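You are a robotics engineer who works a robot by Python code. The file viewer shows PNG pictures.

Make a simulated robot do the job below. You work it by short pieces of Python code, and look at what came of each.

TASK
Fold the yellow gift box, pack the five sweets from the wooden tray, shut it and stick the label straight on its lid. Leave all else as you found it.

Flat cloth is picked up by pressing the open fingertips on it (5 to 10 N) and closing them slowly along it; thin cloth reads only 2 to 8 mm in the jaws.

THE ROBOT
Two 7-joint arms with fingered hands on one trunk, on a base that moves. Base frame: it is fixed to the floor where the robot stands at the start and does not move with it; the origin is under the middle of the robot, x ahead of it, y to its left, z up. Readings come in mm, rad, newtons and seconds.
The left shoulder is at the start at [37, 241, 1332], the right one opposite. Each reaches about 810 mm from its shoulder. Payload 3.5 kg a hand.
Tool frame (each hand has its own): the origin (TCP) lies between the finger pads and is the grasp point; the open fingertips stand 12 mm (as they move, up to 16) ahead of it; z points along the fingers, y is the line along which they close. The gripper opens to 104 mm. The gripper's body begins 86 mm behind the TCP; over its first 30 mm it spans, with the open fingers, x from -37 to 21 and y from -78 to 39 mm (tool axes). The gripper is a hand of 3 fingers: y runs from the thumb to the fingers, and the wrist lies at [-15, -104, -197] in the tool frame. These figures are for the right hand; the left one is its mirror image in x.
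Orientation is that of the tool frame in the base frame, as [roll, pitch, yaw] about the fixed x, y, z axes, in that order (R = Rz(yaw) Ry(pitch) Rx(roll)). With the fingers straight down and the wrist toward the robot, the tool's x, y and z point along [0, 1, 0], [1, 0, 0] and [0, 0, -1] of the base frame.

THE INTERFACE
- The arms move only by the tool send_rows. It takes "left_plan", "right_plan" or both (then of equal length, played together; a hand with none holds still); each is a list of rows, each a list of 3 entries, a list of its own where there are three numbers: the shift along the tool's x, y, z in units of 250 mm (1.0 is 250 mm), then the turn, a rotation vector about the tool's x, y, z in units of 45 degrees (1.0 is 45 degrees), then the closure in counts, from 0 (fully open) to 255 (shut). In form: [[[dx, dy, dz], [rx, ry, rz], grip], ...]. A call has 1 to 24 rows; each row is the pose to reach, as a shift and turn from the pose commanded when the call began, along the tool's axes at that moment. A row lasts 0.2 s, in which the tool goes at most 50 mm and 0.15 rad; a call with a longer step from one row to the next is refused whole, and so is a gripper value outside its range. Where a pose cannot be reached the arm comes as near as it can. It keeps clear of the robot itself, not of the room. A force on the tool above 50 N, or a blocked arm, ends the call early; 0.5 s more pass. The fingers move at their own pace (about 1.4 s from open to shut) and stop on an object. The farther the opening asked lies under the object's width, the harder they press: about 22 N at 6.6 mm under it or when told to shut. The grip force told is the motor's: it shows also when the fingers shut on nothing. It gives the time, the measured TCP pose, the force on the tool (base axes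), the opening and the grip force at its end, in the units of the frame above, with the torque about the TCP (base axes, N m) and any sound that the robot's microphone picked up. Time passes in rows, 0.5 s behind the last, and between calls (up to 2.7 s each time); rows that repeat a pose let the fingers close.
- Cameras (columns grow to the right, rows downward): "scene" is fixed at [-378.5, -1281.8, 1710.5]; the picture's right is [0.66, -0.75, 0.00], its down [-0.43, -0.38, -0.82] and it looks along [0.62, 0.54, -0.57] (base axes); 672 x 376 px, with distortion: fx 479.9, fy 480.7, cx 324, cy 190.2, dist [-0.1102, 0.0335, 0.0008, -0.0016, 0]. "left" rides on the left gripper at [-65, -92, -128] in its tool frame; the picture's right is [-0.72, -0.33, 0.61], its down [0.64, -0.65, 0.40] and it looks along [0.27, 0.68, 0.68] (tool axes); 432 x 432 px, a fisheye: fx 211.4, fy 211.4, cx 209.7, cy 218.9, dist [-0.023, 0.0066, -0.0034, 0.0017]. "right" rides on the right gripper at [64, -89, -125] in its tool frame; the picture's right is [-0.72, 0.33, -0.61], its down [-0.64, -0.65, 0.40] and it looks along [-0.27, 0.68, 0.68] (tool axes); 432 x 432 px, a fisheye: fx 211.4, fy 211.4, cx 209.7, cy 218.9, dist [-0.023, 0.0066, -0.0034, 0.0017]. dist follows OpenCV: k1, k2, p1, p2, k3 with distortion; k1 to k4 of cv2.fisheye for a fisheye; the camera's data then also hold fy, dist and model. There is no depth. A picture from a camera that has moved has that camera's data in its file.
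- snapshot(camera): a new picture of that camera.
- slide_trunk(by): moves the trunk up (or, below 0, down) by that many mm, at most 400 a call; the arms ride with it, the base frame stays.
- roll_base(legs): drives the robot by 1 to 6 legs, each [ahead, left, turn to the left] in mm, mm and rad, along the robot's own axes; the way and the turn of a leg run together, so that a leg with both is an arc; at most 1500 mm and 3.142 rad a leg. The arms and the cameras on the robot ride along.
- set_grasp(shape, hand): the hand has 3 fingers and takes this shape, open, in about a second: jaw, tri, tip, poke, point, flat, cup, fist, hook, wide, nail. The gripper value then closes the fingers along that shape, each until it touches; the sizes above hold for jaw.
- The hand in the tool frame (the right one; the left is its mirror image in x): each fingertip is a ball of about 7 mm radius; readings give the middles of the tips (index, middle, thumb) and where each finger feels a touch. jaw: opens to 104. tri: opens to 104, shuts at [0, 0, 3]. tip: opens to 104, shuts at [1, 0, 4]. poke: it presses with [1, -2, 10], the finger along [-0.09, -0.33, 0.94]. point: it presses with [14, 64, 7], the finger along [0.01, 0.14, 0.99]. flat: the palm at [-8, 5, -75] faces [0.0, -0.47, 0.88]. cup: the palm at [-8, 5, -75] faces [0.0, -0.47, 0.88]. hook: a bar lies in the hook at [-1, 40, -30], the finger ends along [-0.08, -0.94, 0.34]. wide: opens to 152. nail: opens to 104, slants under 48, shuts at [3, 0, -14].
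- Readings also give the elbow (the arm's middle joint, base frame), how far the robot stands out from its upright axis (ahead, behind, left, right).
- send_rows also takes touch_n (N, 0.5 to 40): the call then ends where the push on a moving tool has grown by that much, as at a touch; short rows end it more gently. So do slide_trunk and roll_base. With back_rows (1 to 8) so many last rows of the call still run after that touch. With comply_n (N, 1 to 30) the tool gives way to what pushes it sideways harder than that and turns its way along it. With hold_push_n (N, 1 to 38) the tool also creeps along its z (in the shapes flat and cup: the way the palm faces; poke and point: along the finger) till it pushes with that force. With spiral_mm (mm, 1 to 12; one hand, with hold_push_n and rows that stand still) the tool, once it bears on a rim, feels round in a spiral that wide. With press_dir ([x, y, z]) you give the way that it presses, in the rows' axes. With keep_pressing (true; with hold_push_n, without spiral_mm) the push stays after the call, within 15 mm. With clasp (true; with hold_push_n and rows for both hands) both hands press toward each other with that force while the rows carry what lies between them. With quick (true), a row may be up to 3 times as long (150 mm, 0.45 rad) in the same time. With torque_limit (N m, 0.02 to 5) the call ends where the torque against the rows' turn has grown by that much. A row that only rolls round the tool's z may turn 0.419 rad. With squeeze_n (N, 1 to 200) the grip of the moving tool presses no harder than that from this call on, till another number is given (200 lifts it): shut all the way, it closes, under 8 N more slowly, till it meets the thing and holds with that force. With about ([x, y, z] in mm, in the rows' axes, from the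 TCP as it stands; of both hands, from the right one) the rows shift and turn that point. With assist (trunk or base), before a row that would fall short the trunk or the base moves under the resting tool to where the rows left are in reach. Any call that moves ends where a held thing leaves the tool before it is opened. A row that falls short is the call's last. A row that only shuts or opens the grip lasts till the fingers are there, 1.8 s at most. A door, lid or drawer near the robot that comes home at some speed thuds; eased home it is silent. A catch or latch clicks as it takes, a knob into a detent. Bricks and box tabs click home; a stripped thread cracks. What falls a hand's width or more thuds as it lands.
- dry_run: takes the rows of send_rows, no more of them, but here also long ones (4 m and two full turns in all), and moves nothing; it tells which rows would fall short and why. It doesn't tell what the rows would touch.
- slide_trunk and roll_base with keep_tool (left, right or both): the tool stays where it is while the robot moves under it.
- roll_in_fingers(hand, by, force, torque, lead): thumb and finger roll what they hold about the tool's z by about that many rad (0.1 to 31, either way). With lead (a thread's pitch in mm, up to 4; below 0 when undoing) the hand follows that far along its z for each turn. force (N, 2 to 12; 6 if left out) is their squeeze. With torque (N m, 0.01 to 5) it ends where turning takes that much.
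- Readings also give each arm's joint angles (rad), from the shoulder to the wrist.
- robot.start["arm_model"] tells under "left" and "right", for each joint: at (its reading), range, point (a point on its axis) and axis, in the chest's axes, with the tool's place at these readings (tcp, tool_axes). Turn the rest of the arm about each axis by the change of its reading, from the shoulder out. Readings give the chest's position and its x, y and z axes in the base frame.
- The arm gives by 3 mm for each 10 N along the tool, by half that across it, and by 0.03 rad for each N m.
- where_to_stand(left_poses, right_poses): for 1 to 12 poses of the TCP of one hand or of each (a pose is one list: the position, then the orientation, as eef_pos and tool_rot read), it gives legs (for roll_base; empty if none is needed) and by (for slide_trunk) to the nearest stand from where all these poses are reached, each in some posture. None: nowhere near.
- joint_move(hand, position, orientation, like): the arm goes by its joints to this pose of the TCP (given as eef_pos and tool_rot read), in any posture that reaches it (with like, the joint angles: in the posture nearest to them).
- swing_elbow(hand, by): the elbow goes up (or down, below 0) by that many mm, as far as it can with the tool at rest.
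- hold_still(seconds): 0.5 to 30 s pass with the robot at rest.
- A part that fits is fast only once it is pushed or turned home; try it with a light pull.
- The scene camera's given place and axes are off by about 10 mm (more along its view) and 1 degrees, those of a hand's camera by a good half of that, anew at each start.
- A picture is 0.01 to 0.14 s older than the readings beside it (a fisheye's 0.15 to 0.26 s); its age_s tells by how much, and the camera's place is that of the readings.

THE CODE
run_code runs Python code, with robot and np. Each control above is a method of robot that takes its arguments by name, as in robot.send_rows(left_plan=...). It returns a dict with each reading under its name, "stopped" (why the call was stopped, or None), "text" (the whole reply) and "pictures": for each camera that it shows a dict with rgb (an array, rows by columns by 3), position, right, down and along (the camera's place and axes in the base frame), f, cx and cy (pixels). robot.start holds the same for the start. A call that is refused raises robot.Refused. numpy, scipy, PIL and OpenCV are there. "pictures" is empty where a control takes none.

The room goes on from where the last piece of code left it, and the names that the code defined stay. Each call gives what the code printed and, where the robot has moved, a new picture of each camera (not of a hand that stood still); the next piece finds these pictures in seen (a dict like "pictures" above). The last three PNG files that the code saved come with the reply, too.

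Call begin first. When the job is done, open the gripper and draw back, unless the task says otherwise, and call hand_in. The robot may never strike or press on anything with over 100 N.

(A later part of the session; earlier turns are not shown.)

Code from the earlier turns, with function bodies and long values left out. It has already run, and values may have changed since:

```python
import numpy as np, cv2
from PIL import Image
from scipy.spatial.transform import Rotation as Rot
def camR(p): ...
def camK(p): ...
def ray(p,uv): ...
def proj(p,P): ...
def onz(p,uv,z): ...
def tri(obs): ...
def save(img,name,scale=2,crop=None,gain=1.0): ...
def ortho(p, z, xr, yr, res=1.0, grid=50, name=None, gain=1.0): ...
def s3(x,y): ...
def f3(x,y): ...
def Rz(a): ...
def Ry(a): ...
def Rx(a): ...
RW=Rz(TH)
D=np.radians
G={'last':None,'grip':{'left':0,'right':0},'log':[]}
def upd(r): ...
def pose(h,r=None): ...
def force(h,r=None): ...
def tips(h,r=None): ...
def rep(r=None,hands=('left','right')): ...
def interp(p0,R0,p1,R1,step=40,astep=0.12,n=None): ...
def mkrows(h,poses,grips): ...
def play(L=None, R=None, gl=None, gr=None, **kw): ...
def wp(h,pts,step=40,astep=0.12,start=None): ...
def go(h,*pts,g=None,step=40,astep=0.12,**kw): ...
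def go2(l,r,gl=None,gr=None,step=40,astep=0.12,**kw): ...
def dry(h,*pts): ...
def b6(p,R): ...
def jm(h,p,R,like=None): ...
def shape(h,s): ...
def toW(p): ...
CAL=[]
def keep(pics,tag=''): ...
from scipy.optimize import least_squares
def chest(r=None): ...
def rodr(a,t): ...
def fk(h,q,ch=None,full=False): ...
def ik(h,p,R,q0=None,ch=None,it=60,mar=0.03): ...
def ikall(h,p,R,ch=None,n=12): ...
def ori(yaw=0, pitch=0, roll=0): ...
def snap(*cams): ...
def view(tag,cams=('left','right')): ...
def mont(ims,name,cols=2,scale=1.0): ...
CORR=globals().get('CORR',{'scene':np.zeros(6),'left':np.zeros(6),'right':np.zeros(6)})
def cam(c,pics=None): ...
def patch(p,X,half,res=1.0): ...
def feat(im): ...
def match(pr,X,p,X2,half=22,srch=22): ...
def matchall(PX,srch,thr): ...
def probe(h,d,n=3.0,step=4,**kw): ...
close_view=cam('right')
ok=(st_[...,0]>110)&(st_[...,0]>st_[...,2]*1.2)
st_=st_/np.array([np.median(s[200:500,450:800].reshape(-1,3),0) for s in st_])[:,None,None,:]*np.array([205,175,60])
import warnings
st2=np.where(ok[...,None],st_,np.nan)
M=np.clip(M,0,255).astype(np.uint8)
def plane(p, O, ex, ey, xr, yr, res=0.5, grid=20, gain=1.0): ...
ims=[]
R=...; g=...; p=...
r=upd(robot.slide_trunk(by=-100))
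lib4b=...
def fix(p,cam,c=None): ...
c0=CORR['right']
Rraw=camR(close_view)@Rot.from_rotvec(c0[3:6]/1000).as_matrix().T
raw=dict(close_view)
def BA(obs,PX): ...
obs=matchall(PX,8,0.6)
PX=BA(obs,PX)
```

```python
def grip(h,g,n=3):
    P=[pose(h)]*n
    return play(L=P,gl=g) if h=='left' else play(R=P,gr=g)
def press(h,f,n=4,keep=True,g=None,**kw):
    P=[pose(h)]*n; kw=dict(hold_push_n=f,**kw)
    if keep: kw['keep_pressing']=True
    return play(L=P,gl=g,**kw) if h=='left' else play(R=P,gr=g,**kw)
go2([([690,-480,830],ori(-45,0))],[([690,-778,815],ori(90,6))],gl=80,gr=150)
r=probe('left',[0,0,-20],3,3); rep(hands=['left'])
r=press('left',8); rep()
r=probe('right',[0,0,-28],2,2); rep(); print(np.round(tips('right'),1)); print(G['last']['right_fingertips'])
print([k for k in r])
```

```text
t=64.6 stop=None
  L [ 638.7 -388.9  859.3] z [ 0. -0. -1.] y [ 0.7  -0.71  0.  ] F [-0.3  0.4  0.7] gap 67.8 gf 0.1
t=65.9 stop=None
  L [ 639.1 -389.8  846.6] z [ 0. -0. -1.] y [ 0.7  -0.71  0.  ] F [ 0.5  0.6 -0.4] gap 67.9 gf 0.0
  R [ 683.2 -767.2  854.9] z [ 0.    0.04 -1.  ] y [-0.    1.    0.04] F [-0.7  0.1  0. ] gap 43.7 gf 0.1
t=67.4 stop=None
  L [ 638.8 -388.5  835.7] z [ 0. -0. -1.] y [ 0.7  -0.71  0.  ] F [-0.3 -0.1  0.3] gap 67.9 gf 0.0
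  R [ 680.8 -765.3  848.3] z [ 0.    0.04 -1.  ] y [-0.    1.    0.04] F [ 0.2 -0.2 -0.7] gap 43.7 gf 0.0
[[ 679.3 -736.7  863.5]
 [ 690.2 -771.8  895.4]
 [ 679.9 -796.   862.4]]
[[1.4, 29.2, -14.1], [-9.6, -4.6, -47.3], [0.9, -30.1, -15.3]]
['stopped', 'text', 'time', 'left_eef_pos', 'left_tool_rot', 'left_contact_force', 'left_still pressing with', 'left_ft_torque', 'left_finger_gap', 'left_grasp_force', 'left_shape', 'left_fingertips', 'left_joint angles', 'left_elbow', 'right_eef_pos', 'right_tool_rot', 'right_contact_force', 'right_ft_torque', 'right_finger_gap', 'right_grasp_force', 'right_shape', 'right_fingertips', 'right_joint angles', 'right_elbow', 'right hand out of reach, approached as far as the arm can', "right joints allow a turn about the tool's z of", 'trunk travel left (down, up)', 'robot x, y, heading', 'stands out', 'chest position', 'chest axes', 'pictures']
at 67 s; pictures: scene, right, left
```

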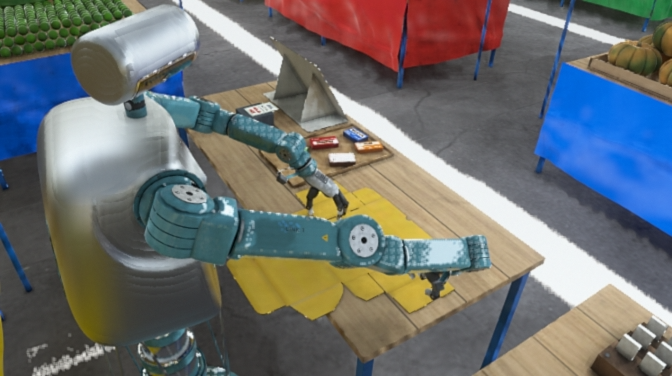

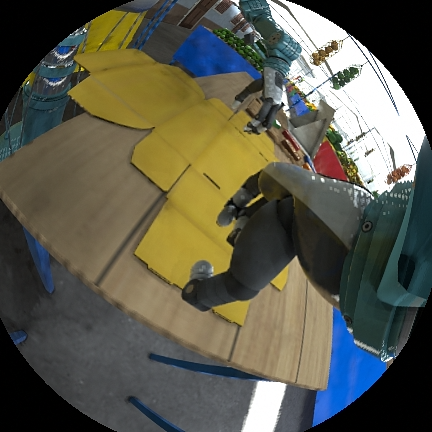

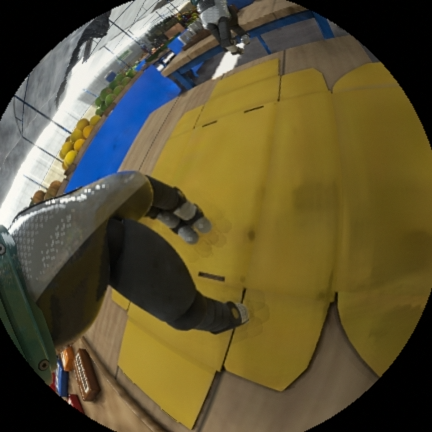

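```python
lib5=r'''
class Halt(Exception): pass
STD=None
def extras(r):
    skip=('stopped','text','time','pictures','eef_pos','tool_rot','contact_force','ft_torque','finger_gap','grasp_force','_shape','fingertips','joint angles','_elbow','joints allow','trunk travel','robot x','stands out','chest ')
    return {k:v for k,v in r.items() if not any(s in k for s in skip)}
def rep(r=None,hands=('left','right')):
    r=r or G['last']
    print('t=%.1f stop=%s'%(r['time'],(r['stopped'] or '')[:110]),extras(r) or '')
    for h in hands:
        p,R=pose(h,r)
        print(' ',h[0].upper(),np.round(p,1),'z',np.round(R[:,2],2),'y',np.round(R[:,1],2),'F',np.round(force(h,r),1),'gap',r[h+'_finger_gap'],'gf',r[h+'_grasp_force'])
def play(L=None,R=None,gl=None,gr=None,strict=True,**kw):
    n=max(len(L or []),len(R or []))
    P={'left':L,'right':R}; Gp={'left':gl,'right':gr}
    for h in P:
        if P[h]:
            P[h]=list(P[h])+[P[h][-1]]*(n-len(P[h]))
            g=Gp[h]
            if g is None: g=G['grip'][h]
            Gp[h]=[g]*n if np.isscalar(g) else list(g)+[g[-1]]*(n-len(g))
    i=0
    while i<n:
        a={}
        for h in P:
            if P[h]:
                a[h+'_plan']=mkrows(h,P[h][i:i+24],Gp[h][i:i+24]); G['grip'][h]=Gp[h][i:i+24][-1]
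        r=upd(robot.send_rows(**a,**kw)); i+=24
        ex=extras(r)
        for k in ex:
            if 'sound' in k or 'heard' in k: print('SOUND',ex[k])
        bad=[k for k in ex if 'out of reach' in k]
        if bad or (r['stopped'] and 'as much as was asked' not in r['stopped']):
            rep(r)
            if strict: raise Halt(str(bad)+str(r['stopped']))
            break
        if r['stopped']: break
    return r
def probe(h,d,n=3.0,step=4,**kw):
    p,R=pose(h); return go(h,p+np.array(d,float),step=step,touch_n=n,**kw)
def grip(h,g,n=3,**kw):
    P=[pose(h)]*n
    return play(L=P,gl=g,**kw) if h=='left' else play(R=P,gr=g,**kw)
def press(h,f,n=4,keep=True,g=None,**kw):
    P=[pose(h)]*n; kw=dict(hold_push_n=f,**kw)
    if keep: kw['keep_pressing']=True
    return play(L=P,gl=g,**kw) if h=='left' else play(R=P,gr=g,**kw)
def by(h,d,**kw): return go(h,pose(h)[0]+np.array(d,float),**kw)
'''
open('lib5.py','w').write(lib5); exec(lib5)
go2([([680,-470,830],ori(-45,0))],[([645,-750,860],ori(45,0)),([648,-750,815],ori(0,6))])
r=probe('left',[0,0,-20],3,3); rep(hands=['left'])
r=press('left',8); rep()
r=probe('right',[0,0,-28],2,2); rep(); print(np.round(tips('right'),1)); print(G['last']['right_fingertips'])
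```

```text
t=72.7 stop=stopped in row 7 (left hand): the force on the tool changed by as much as was asked; the commanded pose now li {'left_touch': [None, [8.8, 42.0, 12.2], None]}
  L [ 681.  -470.6  813.5] z [ 0.  0. -1.] y [ 0.71 -0.7   0.  ] F [-0.7  0.1  1.4] gap 68.2 gf 0.0
t=74.0 stop= {'left_mean force': [-0.49, 0.9, 6.86], 'left_still pressing with': 8, 'left_touch': [None, [9.3, 41.6, 11.6], [-4.6, -48.3, 11.8]], 'right_mean force': [0.01, 0.03, -0.07]}
  L [ 680.  -472.1  815.6] z [ 0. -0. -1.] y [ 0.71 -0.7   0.01] F [-0.7  0.4  9.4] gap 71.6 gf 0.0
  R [ 648.6 -750.7  814.3] z [ 0.11 -0.   -0.99] y [0.99 0.   0.11] F [-0.4 -0.   0.3] gap 43.7 gf 0.0
t=76.8 stop=stopped in row 11 (right hand): the force on the tool changed by as much as was asked; the commanded pose now  {'left_still pressing with': 8, 'left_touch': [None, [8.6, 42.9, 11.2], [-3.9, -49.0, 10.9]], 'right_touch': [None, None, [-3.1, -33.4, -7.5]]}
  L [ 679.9 -471.6  815.6] z [ 0.01 -0.01 -1.  ] y [ 0.71 -0.7   0.01] F [-1.9  2.2  9.3] gap 70.8 gf 0.1
  R [ 647.2 -751.4  796.4] z [ 0.1  -0.   -0.99] y [0.99 0.   0.1 ] F [ 0.3 -0.   1.8] gap 43.7 gf 0.0
[[ 674.7 -749.9  813.5]
 [ 637.7 -761.   843. ]
 [ 615.6 -750.6  808.5]]
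[[1.4, 29.2, -14.1], [-9.6, -4.6, -47.3], [0.9, -30.1, -15.3]]
at 77 s; pictures: scene, right, left
```

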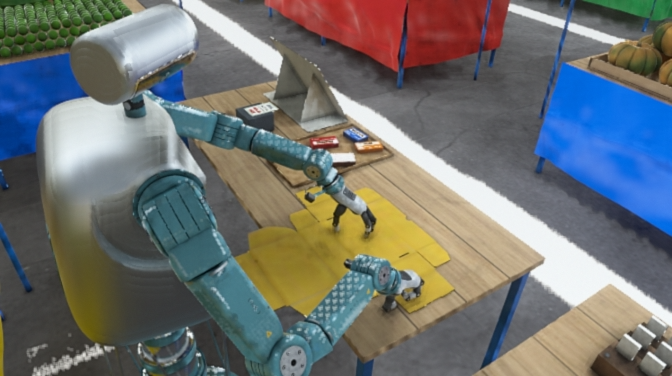

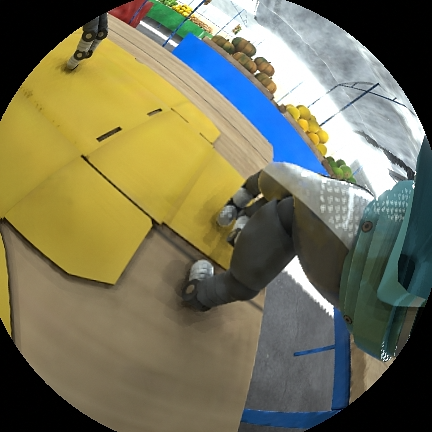

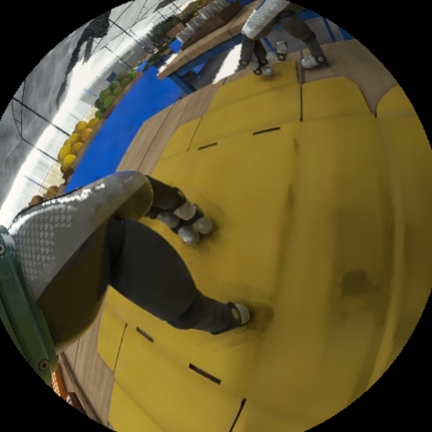

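```python
for i in range(6):
    r=by('right',[4,0,0],step=2,hold_push_n=2); print(np.round(tips('right')[2],1),np.round(force('right'),1),r.get('right_touch'))
    if force('right')[0]<-6: break
s=snap('right','left'); save(s['right']['rgb'],'a.png',4,(120,160,320,360))
```

```text
[ 621.5 -749.5  808.4] [-0.3 -0.5  1.6] [None, None, [-2.4, -32.2, -6.6]]
[ 622.6 -750.   808.2] [-0.8 -0.8  2.5] [None, None, [-2.2, -32.0, -7.1]]
[ 628.6 -749.4  808. ] [-0.8 -0.5  1.7] [None, None, [-2.8, -31.7, -6.4]]
[ 632.2 -749.5  806.8] [-2.1 -0.3  0.9] [None, None, [-2.3, -27.9, -7.5]]
[ 636.9 -749.6  808.7] [-1.6 -0.1  1.4] [None, None, [-2.8, -27.1, -7.7]]
[ 641.2 -749.8  808.6] [-1.3 -1.3  1.4] [None, None, [-1.4, -26.6, -8.2]]
at 82 s; pictures: scene, right, a.png
```

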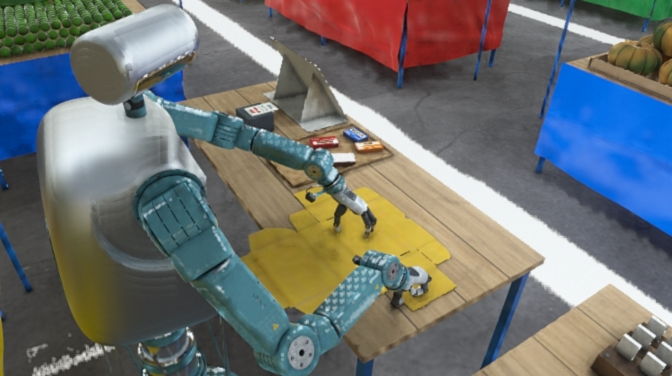

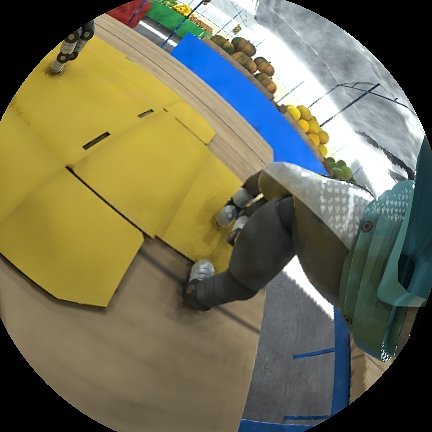

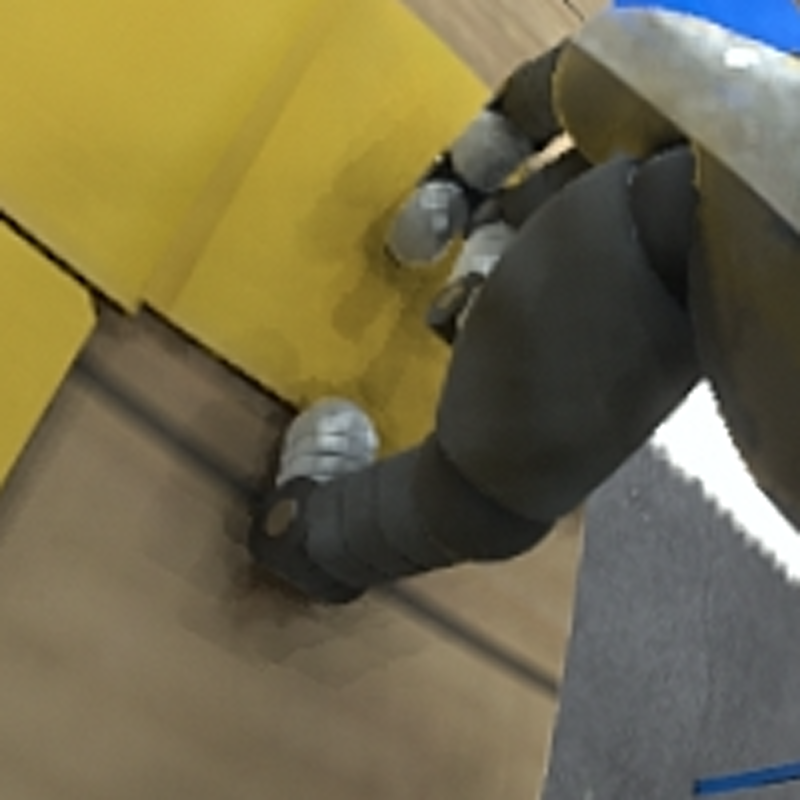

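```python
lib6=r'''
# box frame: origin at the base's middle, +x toward the front wall, z up from the table; inner face 3 mm up
HX,HY=83.0,125.0
def _mir(P): return [(x,-y) for x,y in P]
_ear=[(85,122.5),(85,200),(140,200),(152,175),(157,122.5)]
_earb=[(-84.5,122.5),(-84.5,200),(-143,200),(-155,175),(-160,122.5)]
_dust=[(-163,115),(-165,128),(-174,143),(-195,162),(-232,184),(-289,184),(-313,115)]
PAN={ # name: parent, hinge point, axis, outline
 'base':(None,None,None,[(-HX,-HY),(HX,-HY),(HX,HY),(-HX,HY)]),
 'F':('base',(HX,0),(0,-1,0),[(HX,-122.5),(160,-122.5),(160,-12),(150,0),(160,12),(160,122.5),(HX,122.5)]),
 'B':('base',(-HX,0),(0,1,0),[(-HX,-122.5),(-162,-122.5),(-162,122.5),(-HX,122.5)]),
 'Fp':('F',(0,122.5),(1,0,0),_ear),'Fm':('F',(0,-122.5),(-1,0,0),_mir(_ear)),
 'Bp':('B',(0,122.5),(1,0,0),_earb),'Bm':('B',(0,-122.5),(-1,0,0),_mir(_earb)),
 'Sp':('base',(0,HY),(1,0,0),[(-82,HY),(-82,205),(82,205),(82,HY)]),
 'Sm':('base',(0,-HY),(-1,0,0),[(-82,-HY),(-82,-205),(82,-205),(82,-HY)]),
 'Ip':('Sp',(0,205),(1,0,0),[(-79,205),(-76,287),(76,287),(79,205)]),
 'Im':('Sm',(0,-205),(-1,0,0),[(-79,-205),(-76,-287),(76,-287),(79,-205)]),
 'L':('B',(-162,0),(0,1,0),[(-162,-115),(-321,-115),(-321,115),(-162,115)]),
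 'Dp':('L',(0,115),(1,0,0),_dust),'Dm':('L',(0,-115),(-1,0,0),_mir(_dust)),
 'T':('L',(-321,0),(0,1,0),[(-321,-110),(-378,-110),(-388,-105),(-392,-95),(-392,95),(-388,105),(-378,110),(-321,110)]),
}
BOX=globals().get('BOX',dict(x=712.0,y=-502.3,yaw=0.4,z=800.0,rx=0.0,ry=0.0,**{k:0.0 for k in PAN if k!='base'}))
def frames(b=None):
    b=b or BOX; T={}
    for k,(par,hp,ax,_) in PAN.items():
        if par is None: T[k]=(Rz(D(b['yaw']))@Ry(D(b['ry']))@Rx(D(b['rx'])),np.array([b['x'],b['y'],b['z']+2.0]))
        else:
            R0,t0=T[par]; Rh=rodr(np.array(ax,float),D(b[k])); h=np.array([hp[0],hp[1],0.]); T[k]=(R0@Rh,R0@(h-Rh@h)+t0)
    return T
def bp(k,x,y,z=0,b=None):
    R,t=frames(b)[k]; return R@np.array([x,y,z],float)+t
def polys(b=None):
    T=frames(b); return {k:np.c_[np.array(PAN[k][3],float),np.zeros(len(PAN[k][3]))]@T[k][0].T+T[k][1] for k in PAN}
def dens(P,step=6):
    out=[]
    for a,c in zip(P,np.roll(P,-1,0)):
        n=max(1,int(np.linalg.norm(c-a)/step)); out+= [a+(c-a)*t for t in np.arange(n)/n]
    return np.array(out)
def overlay(p,b=None,scale=2.0,crop=None,gain=1.0,pts=None,wire=True):
    im=p['rgb']; x0=y0=0
    if crop: x0,y0,x1,y1=crop; im=im[y0:y1,x0:x1]
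    im=cv2.resize(np.ascontiguousarray(im),None,fx=scale,fy=scale,interpolation=cv2.INTER_CUBIC)
    im=np.clip(255*(im/255.)**(1/gain),0,255).astype(np.uint8)
    if wire:
      for k,P in polys(b).items():
        uv=(proj(p,dens(P,4))-[x0,y0]+.5)*scale-.5
        col={'F':(255,0,0),'B':(0,0,255),'S':(0,150,0),'I':(255,0,255),'L':(0,200,255),'D':(255,255,255),'T':(255,80,0),'b':(0,0,0)}[k[0]]
        for u in uv:
            if np.abs(u).max()<5000: cv2.circle(im,(int(round(u[0]*4)),int(round(u[1]*4))),3,col,-1,cv2.LINE_AA,2)
    if pts is not None:
        for u in (proj(p,pts)-[x0,y0]+.5)*scale-.5:
            if np.abs(u).max()<5000: cv2.circle(im,(int(u[0]),int(u[1])),4,(0,255,0),1)
    return im
def pics(cams=('scene','left','right')):
    s=snap(*cams); return {c:cam(c,s) for c in cams}
def show(P=None,b=None,name='a.png',wire=True,sc=(215,110,500,340),pts=None):
    P=P or pics()
    ims=[overlay(P[c],b,1.6,None,1.3 if c=='left' else 1,pts,wire) for c in ('left','right') if c in P]
    if ims: Image.fromarray(np.hstack(ims)).save(name)
    if 'scene' in P and sc: Image.fromarray(overlay(P['scene'],b,3,sc,1,pts,wire)).save(name.replace('.png','s.png'))
    return P
'''
open('lib6.py','w').write(lib6); exec(lib6)
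P=show()
```

```text
at 82 s; pictures: a.png, as.png
```

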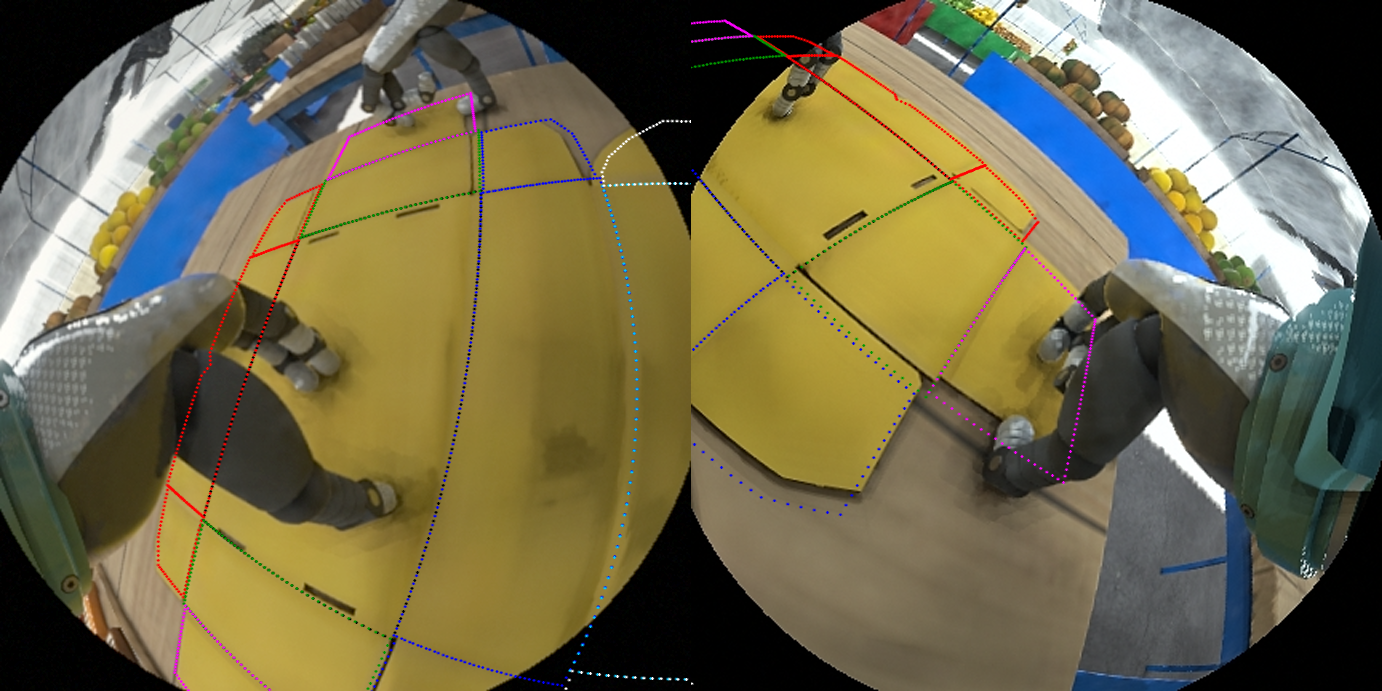

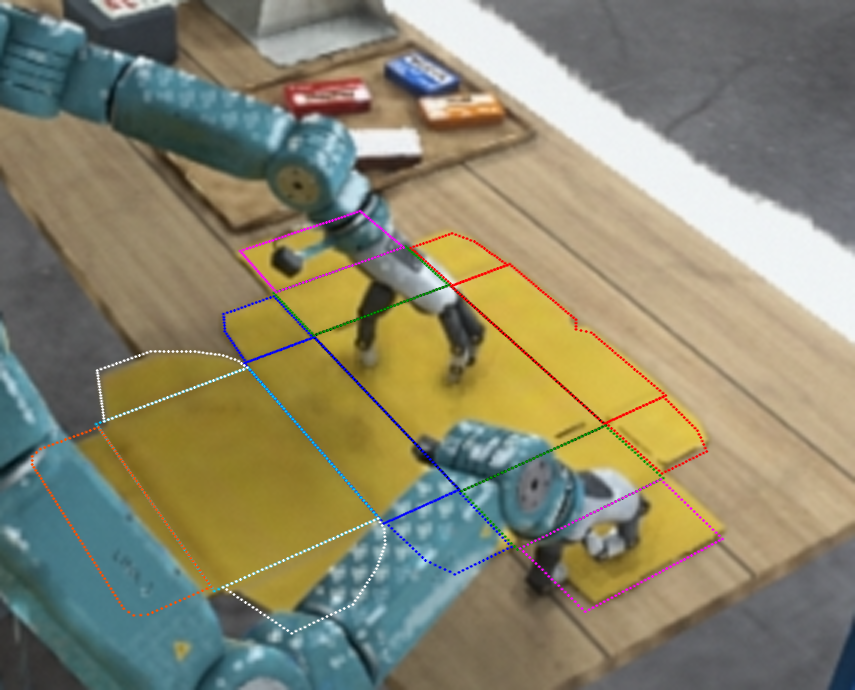

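```python
by('right',[-15,0,8]); 
for g,pt in ((150,0),(135,2),(120,2),(100,2),(200,0),(200,-8)):
    go('right',([570,-770,822],ori(0,pt)),g=g); grip('right',g,4)
    r=probe('right',[0,0,-36],2,2); r=press('right',2.5,keep=False)
    p,R=pose('right'); T=tips('right')
    tc=[None if t is None else np.round(R@(np.array(t)-np.array(r['right_fingertips'][i])),1) for i,t in enumerate(r.get('right_touch',[None]*3))]
    print(g,pt,'tcp z',p[2],'tips',r['right_fingertips'][0],r['right_fingertips'][2],'tipz',np.round(T[[0,2],2],1),'contact rel',tc)
by('right',[0,0,30]);
```

```text
150 0 tcp z 792.5 tips [1.4, 29.2, -14.1] [1.3, -29.0, -15.0] tipz [806.6 807.5] contact rel [array([-3.8,  2.7, -7.6]), None, None]
135 2 tcp z 796.2 tips [0.7, 31.8, -12.6] [-0.2, -32.5, -13.8] tipz [809.7 809.1] contact rel [None, None, array([ 5.5, -2.4, -8.1])]
120 2 tcp z 800.3 tips [0.0, 33.8, -8.7] [-0.4, -34.8, -10.0] tipz [810.3 809. ] contact rel [None, None, array([ 3.8, -2.7, -9.6])]
100 2 tcp z 807.1 tips [-0.2, 38.3, -2.2] [0.1, -40.5, -3.7] tipz [810.7 809.4] contact rel [None, None, array([  1.2,  -3.9, -10. ])]
200 0 tcp z 792.7 tips [2.0, 18.2, -13.8] [1.7, -19.0, -15.0] tipz [806.6 807.6] contact rel [array([-4.8,  4.9, -7. ]), None, None]
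200 -8 tcp z 796.0 tips [1.4, 18.6, -13.4] [1.7, -19.0, -15.0] tipz [806.8 813.4] contact rel [array([ 4. ,  3. , -7.8]), None, None]
at 119 s; pictures: scene, right
```

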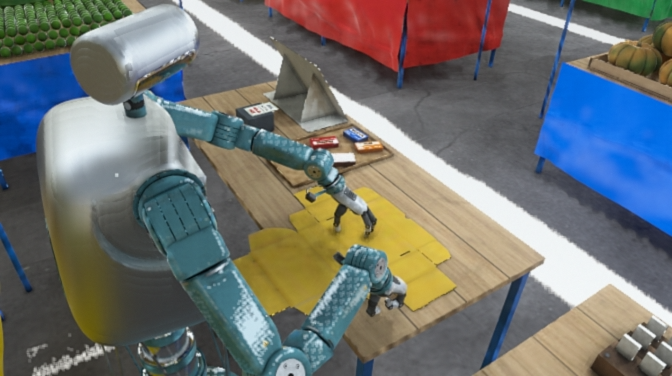

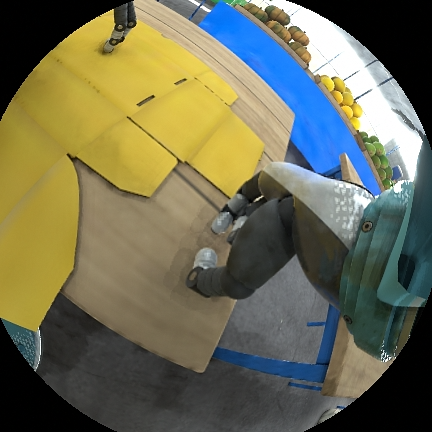

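```python
press('left',18)
go('right',([650,-750,835],ori(0,19)),g=110); grip('right',110,3)
r=probe('right',[0,0,-36],2,2); r=press('right',2.5,keep=False)
def tcs(h):
    r=G['last']; p,R=pose(h)
    return [None if t is None else np.round(R@(np.array(t)-np.array(r[h+'_fingertips'][i])),1) for i,t in enumerate(r.get(h+'_touch',[None]*3))]
print(np.round(tips('right'),1),tcs('right'))
for i in range(7):
    r=by('right',[6,0,0],step=2,hold_push_n=2.5); print(np.round(tips('right')[2],1),np.round(force('right'),1),tcs('right'))
    if force('right')[0]<-5: break
s=snap('right','left'); save(s['right']['rgb'],'a.png',4,(120,160,320,360))
```

```text
[[ 685.1 -750.2  831.5]
 [ 634.1 -759.4  857.2]
 [ 614.7 -751.7  809.2]] [None, None, array([ 4. , -2.7, -9.8])]
[ 619.3 -750.   808.7] [-0.9  0.3  2. ] [None, None, array([ 3.7, -2.9, -9.4])]
[ 625.4 -750.4  808.6] [-0.  -1.2  0.6] [None, None, array([ 4.2, -3.6, -7.9])]
[ 630.8 -750.6  808. ] [ 0.3 -0.3  1.2] [None, None, array([ 6.5, -3.2, -8. ])]
[ 636.8 -751.   808.1] [-0.6 -0.1  0.8] [None, None, array([ 6.4, -1.7, -8.1])]
[ 643.6 -751.1  808.9] [-2.1  0.6  2. ] [None, None, array([ 5.1,  0.3, -5.5])]
[ 647.9 -750.4  810.1] [-3.3  0.7  1.6] [None, None, array([ 4. , -1.3, -7.1])]
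[ 654.2 -752.3  810.2] [-2.9 -1.2 -0.1] [None, None, array([ 3.8,  3.1, -8.3])]
at 134 s; pictures: scene, right, a.png
```

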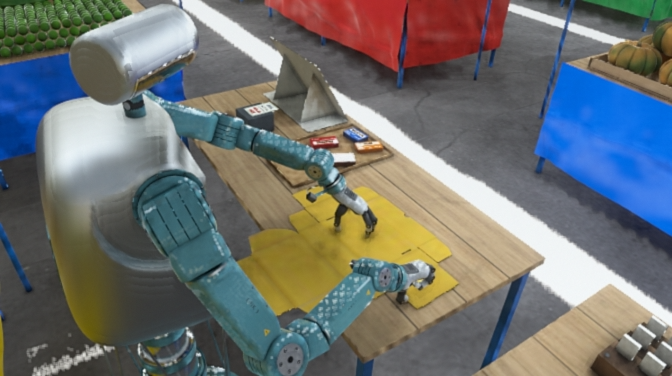

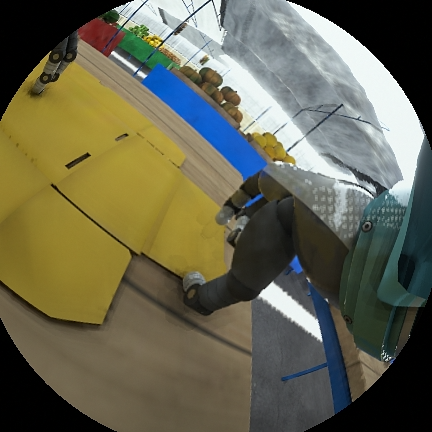

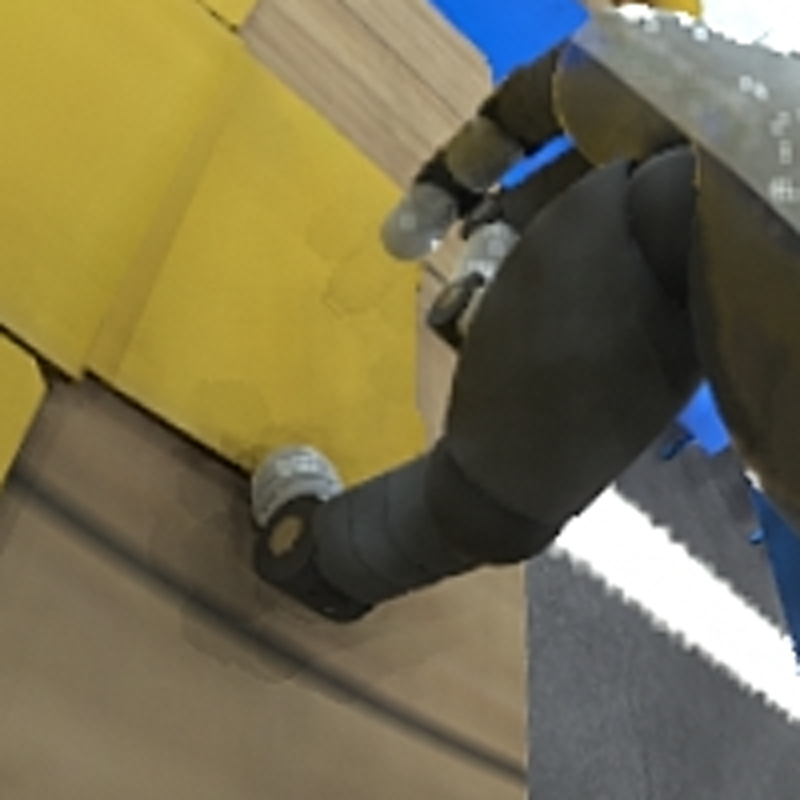

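```python
for i in range(3):
    r=by('right',[1.5,0,4],step=1.5); print(np.round(tips('right')[2],1),np.round(force('right'),1),tcs('right'))
P=show(); save(P['right']['rgb'],'b.png',4,(120,160,320,360))
```

```text
[ 655.8 -750.2  812.4] [-2.1 -0.5  0. ] [None, None, array([ 4.4,  3.3, -7.6])]
[ 657.1 -749.5  816.4] [-4.   0.3 -0.9] [None, None, array([ 2.8,  3.5, -7.7])]
[ 659.5 -751.1  821.6] [-2.3  0.2 -0.9] [None, None, array([ 3.7,  6.1, -8.2])]
at 136 s; pictures: scene, right, a.png, as.png, b.png
```

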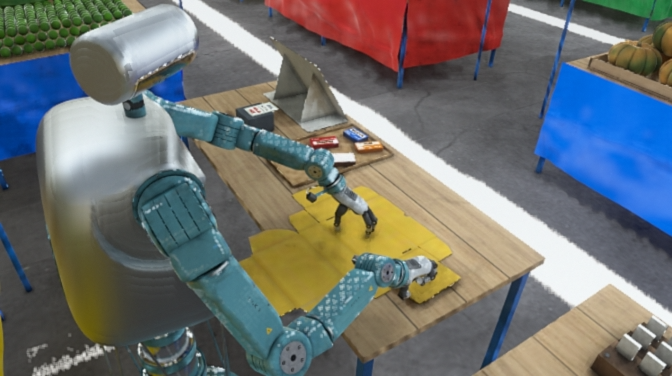

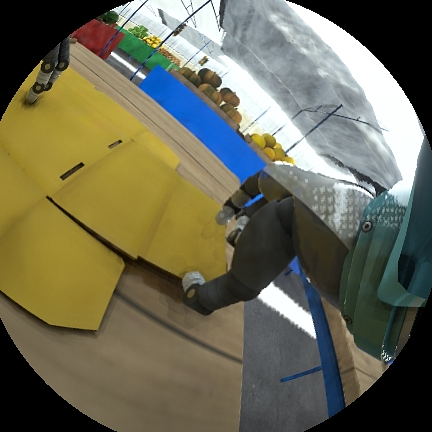

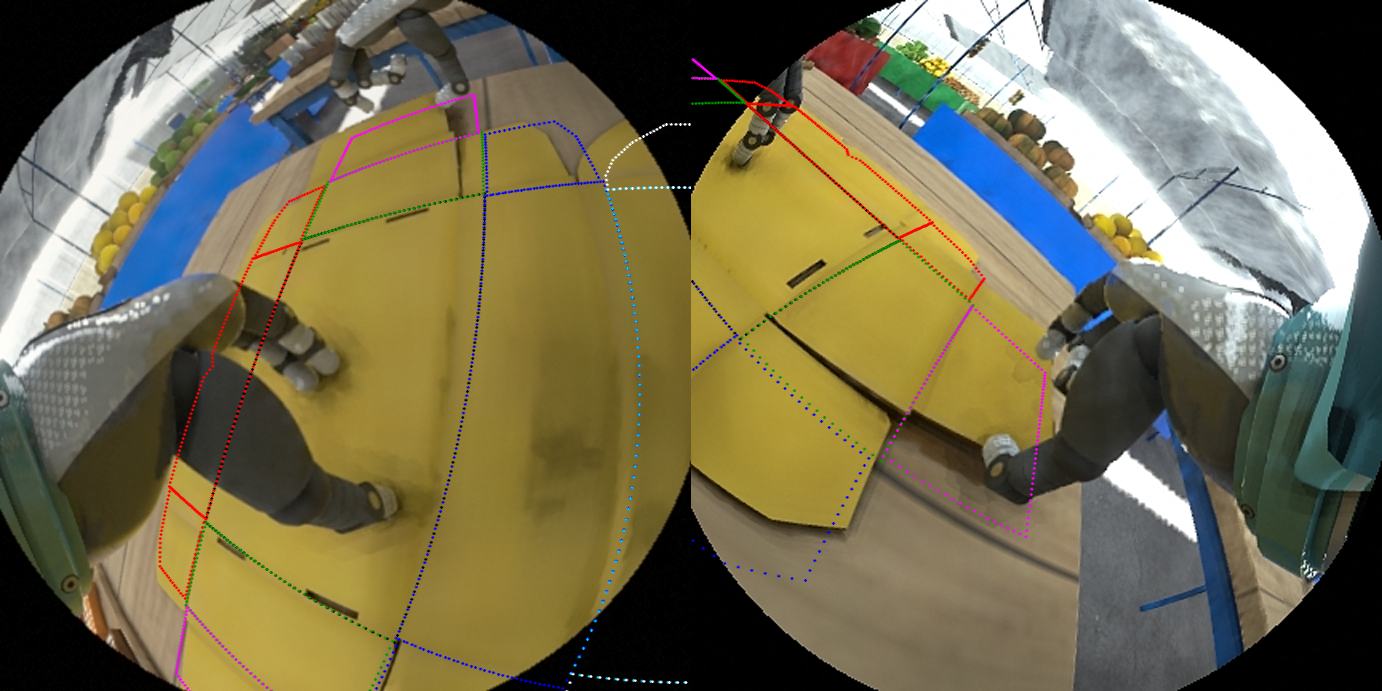

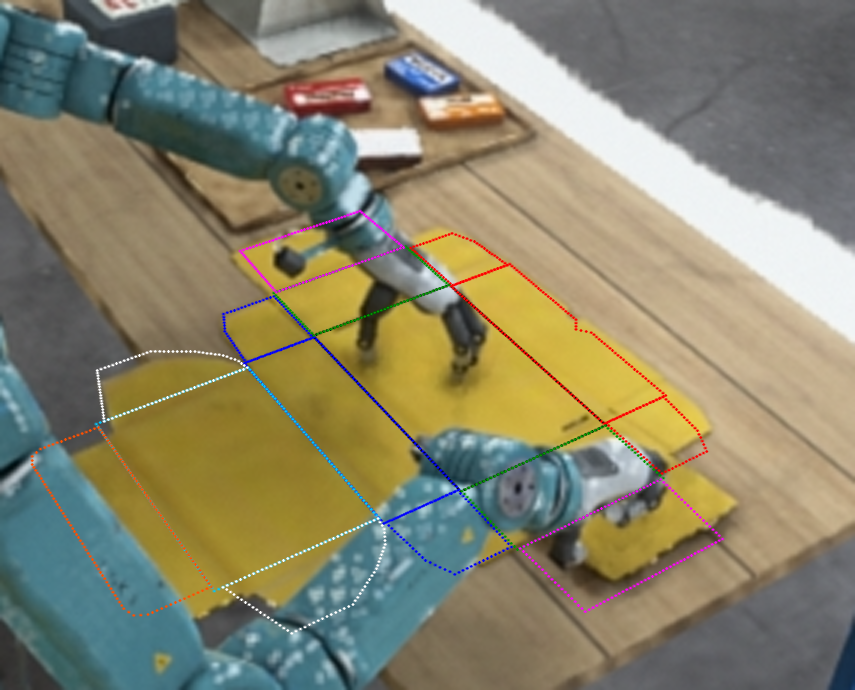

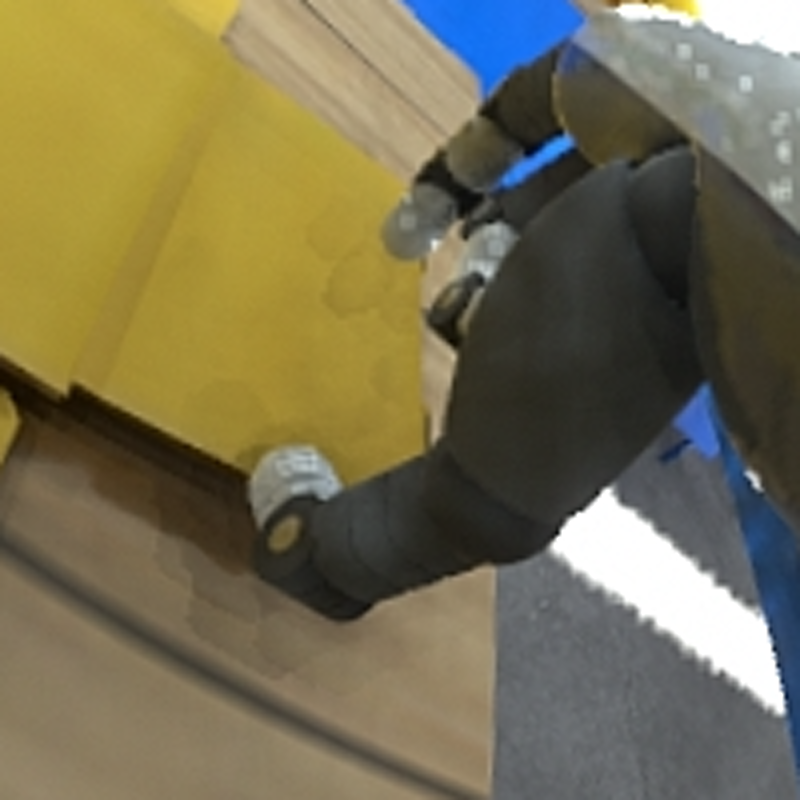

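```python
lib7=r'''
from scipy.ndimage import map_coordinates
def yel(p):
    im=cv2.GaussianBlur(p['rgb'].astype(np.float32),(0,0),0.6); R,G_,B=im[...,0],im[...,1],im[...,2]
    s=(G_-B)/(R+G_+B+15); s[(G_>R*1.02)|(G_<R*0.68)]*=0.3
    return s
def sil(p,b,S=3):
    H,W=p['rgb'].shape[:2]; m=np.zeros((H*S,W*S),np.uint8)
    for k,P in polys(b).items():
        uv=proj(p,dens(P,8)); uv=uv[np.abs(uv).max(1)<3000]
        if len(uv)>2: cv2.fillPoly(m,[np.round((uv+.5)*S-.5).astype(np.int32)],1)
    return cv2.morphologyEx(m,cv2.MORPH_CLOSE,np.ones((7,7),np.uint8))
LOC={k:dens(np.c_[np.array(PAN[k][3],float),np.zeros(len(PAN[k][3]))],5) for k in PAN}
def fit(P,keys=('x','y','yaw'),b=None,rng=(14,10,6,4,3),man=(),commit=True,verb=True,sig=30):
    b=dict(b or BOX); b0=dict(b); Y={c:yel(p) for c,p in P.items()}; S=3
    for N in rng:
        T=frames(b); C=[]
        for c,p in P.items():
            m=sil(p,b); H,W=Y[c].shape; thr=0.19
            for k in PAN:
                X=LOC[k]@T[k][0].T+T[k][1]; uv=proj(p,X); tg=np.roll(uv,-1,0)-np.roll(uv,1,0)
                nr=np.c_[tg[:,1],-tg[:,0]]/np.maximum(np.linalg.norm(tg,axis=1),1e-6)[:,None]
                ok=(uv[:,0]>3)&(uv[:,0]<W-4)&(uv[:,1]>3)&(uv[:,1]<H-4)
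                if c!='scene': ok&=np.hypot(uv[:,0]-210,uv[:,1]-219)<222
                if not ok.any(): continue
                def ms(q): return map_coordinates(m,((q[:,::-1]+.5)*S-.5).T,order=0)
                a=ms(uv+nr*2); z=ms(uv-nr*2); ok&=a!=z; nr=np.where((a>z)[:,None],-nr,nr)
                idx=np.where(ok)[0]
                if not len(idx): continue
                t=np.arange(-N-1,N+1.01,0.5); q=uv[idx,None]+nr[idx,None]*t[None,:,None]
                v=map_coordinates(Y[c],[q[...,1],q[...,0]],order=1)-thr
                cr=(v[:,:-1]>0)&(v[:,1:]<=0); tt=t[:-1]+0.5*v[:,:-1]/np.where(cr,v[:,:-1]-v[:,1:],1)
                d=np.where(cr,np.abs(tt),1e9); j=d.argmin(1); g=d.min(1)<=N; ii=idx[g]
                if len(ii): C.append((c,k,LOC[k][ii],uv[ii]+nr[ii]*tt[np.arange(len(idx)),j][g][:,None],nr[ii]))
        def f(v):
            bb=dict(b,**dict(zip(keys,v))); T=frames(bb); out=[]
            for c,k,X,q,nr in C: out.append(((proj(P[c],X@T[k][0].T+T[k][1])-q)*nr).sum(1))
            for c,k,x,y,uv in man: out.append(np.tile((proj(P[c],T[k][0]@np.array([x,y,0.])+T[k][1])[0]-uv),15))
            out.append((v-np.array([b0[k] for k in keys]))/sig)
            return np.concatenate(out)
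        s=least_squares(f,np.array([b[k] for k in keys],float),loss='cauchy',f_scale=max(0.8,N/4))
        b.update(dict(zip(keys,s.x.tolist())))
    if verb: print('fit',{k:round(b[k],1) for k in keys},'n',len(s.fun),'med',round(float(np.median(np.abs(s.fun))),2))
    if commit: BOX.update(b)
    return b
'''
open('lib7.py','w').write(lib7); exec(lib7)
BOX.update(yaw=4.5,x=715,y=-499,Sm=6)
fit(P,('x','y','yaw','Sm','Im')); show(P);
```

```text
fit {'x': 721.3, 'y': -496.9, 'yaw': 4.7, 'Sm': 3.8, 'Im': 2.8} n 634 med 0.93
at 136 s; pictures: a.png, as.png
```

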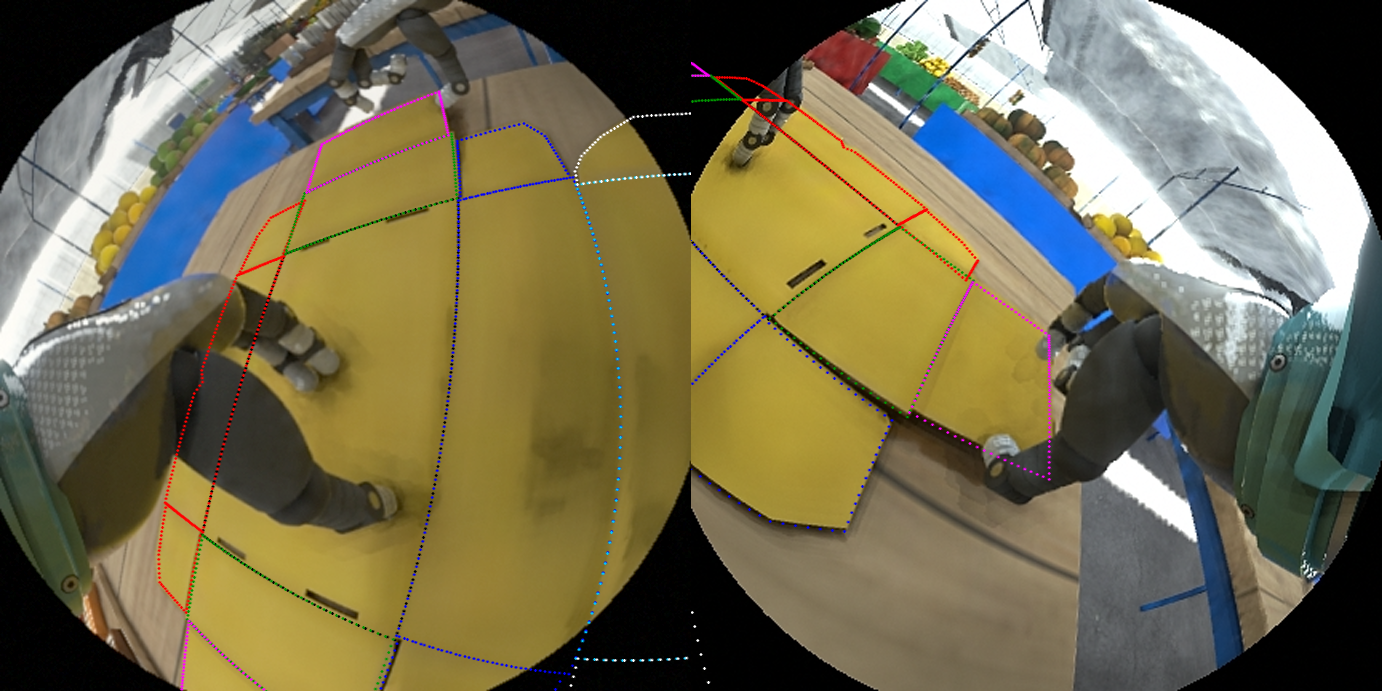

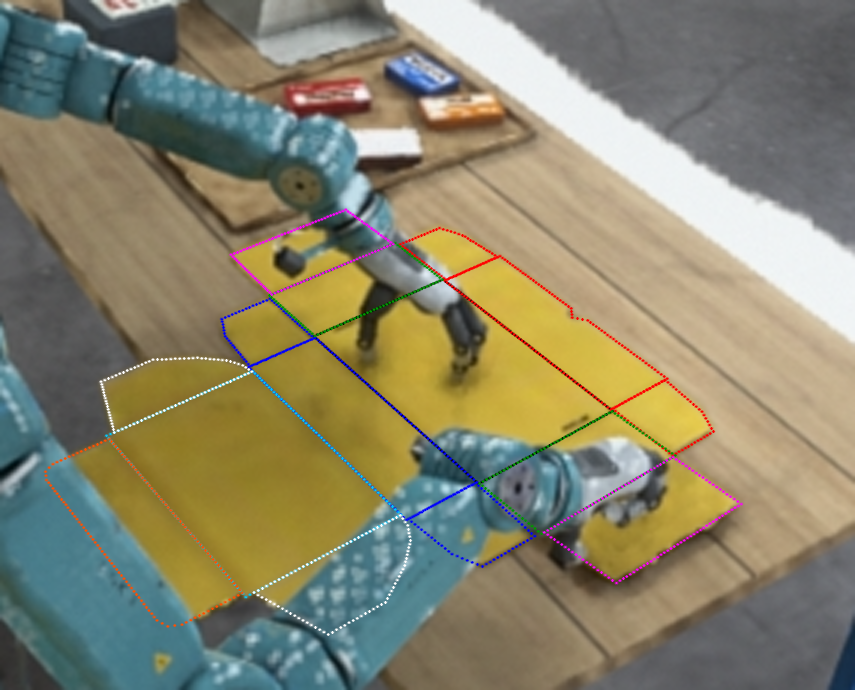

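```python
lib8=r'''
def hinge(k,b=None):
    par,hp,ax,_=PAN[k]; R,t=frames(b)[par]
    return R@np.array([hp[0],hp[1],0.])+t, R@np.array(ax,float)
def arc(start,o,ax,ang,n,frac=1.0,tip=None,shift=(0,0,0)):
    # the point tip (tool frame) turns about the axis by ang (deg); the tool turns by frac of it
    p,R=start; tip=np.zeros(3) if tip is None else np.array(tip,float); q=p+R@tip; out=[]
    for t in np.arange(1,n+1)/n:
        q2=o+rodr(ax,D(ang*t))@(q-o)+np.array(shift,float)*t; R2=rodr(ax,D(ang*t*frac))@R
        out.append((q2-R2@tip,R2))
    return out
def pl(h,P,g=None,**kw): return play(L=P,gl=g,**kw) if h=='left' else play(R=P,gr=g,**kw)
def meanF(h,s=1.0):
    r=upd(robot.hold_still(seconds=s)); return RW.T@np.array(r.get(h+'_mean force',r[h+'_contact_force']))
def tcs(h):
    r=G['last']; p,R=pose(h)
    return [None if t is None else np.round(R@(np.array(t)-np.array(r[h+'_fingertips'][i])),1) for i,t in enumerate(r.get(h+'_touch',[None]*3))]
'''
open('lib8.py','w').write(lib8); exec(lib8)
o,ax=hinge('Sm')
for i in range(4):
    pl('right',arc(pose('right'),o,ax,9,4,0.8,tip=G['last']['right_fingertips'][2],shift=(1,0,0)))
    F=meanF('right'); print(np.round(tips('right')[2],1),np.round(F,2),tcs('right'))
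    if tcs('right')[2] is None: break
P=pics(); BOX.update(Sm=36,Im=10); fit(P,('x','y','yaw','Sm','Im')); show(P);
```

```text
[ 661.  -746.6  842. ] [-0.1  -0.07 -0.23] [None, None, None]
fit {'x': 720.7, 'y': -496.0, 'yaw': 4.8, 'Sm': 0.5, 'Im': -165.1} n 487 med 0.84
at 139 s; pictures: scene, right, a.png, as.png
```

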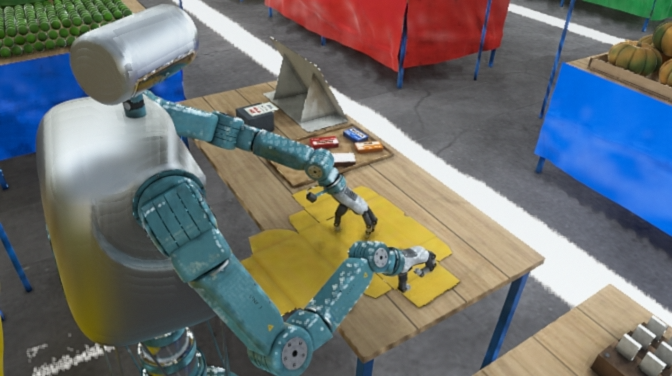

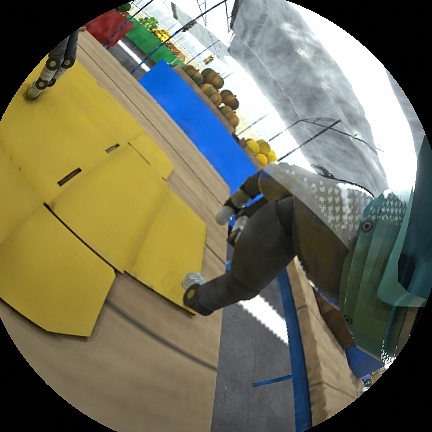

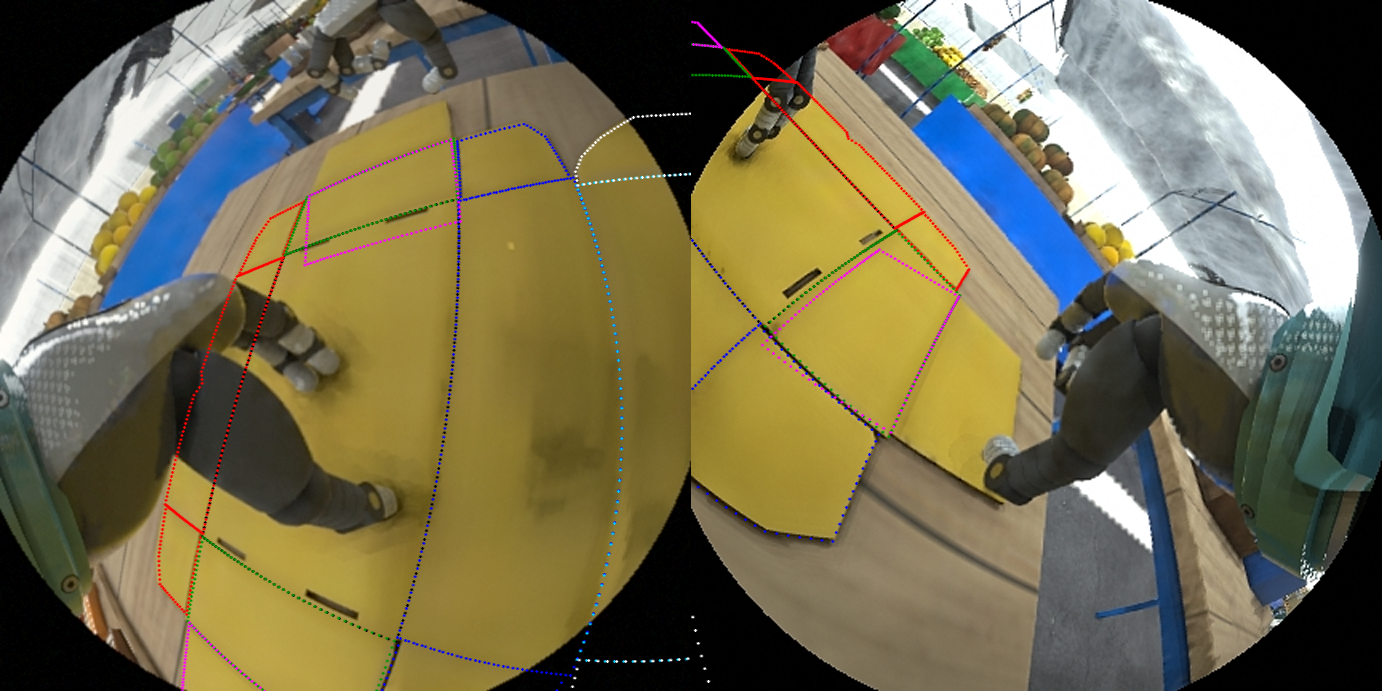

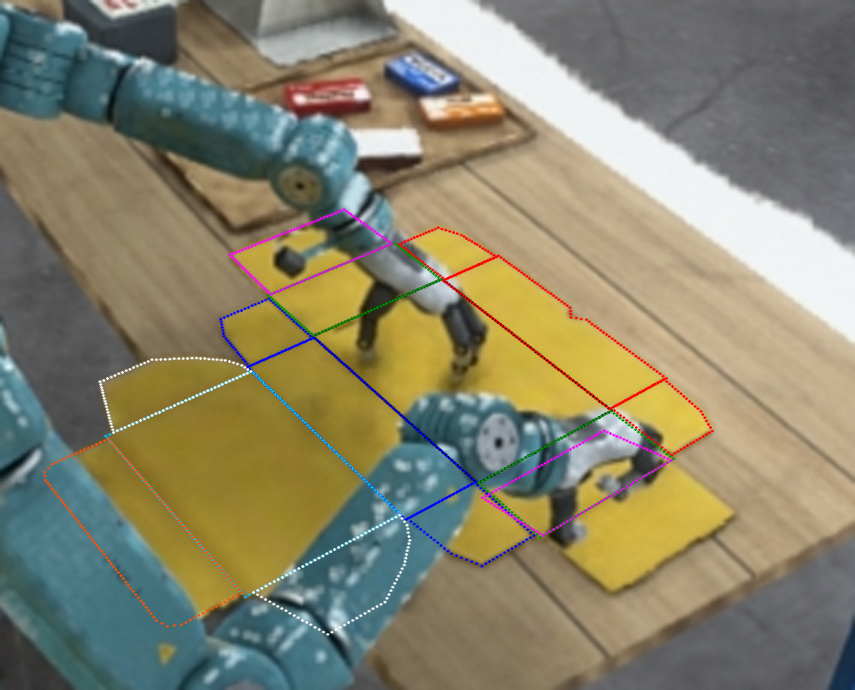

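```python
BOX.update(Sm=1,Im=2); fit(P,('x','y','yaw','Sm','Im'))
S0=fix(CAL[3]['p'],'scene')
ortho(S0,800,(250,1250),(-1250,650),1.5,100,'a.png')
ortho(S0,0,(-500,2600),(-2200,2400),4,200,'b.png');
```

```text
fit {'x': 720.6, 'y': -495.9, 'yaw': 4.7, 'Sm': -1.3, 'Im': 4.0} n 627 med 0.69
at 139 s; pictures: a.png, b.png
```

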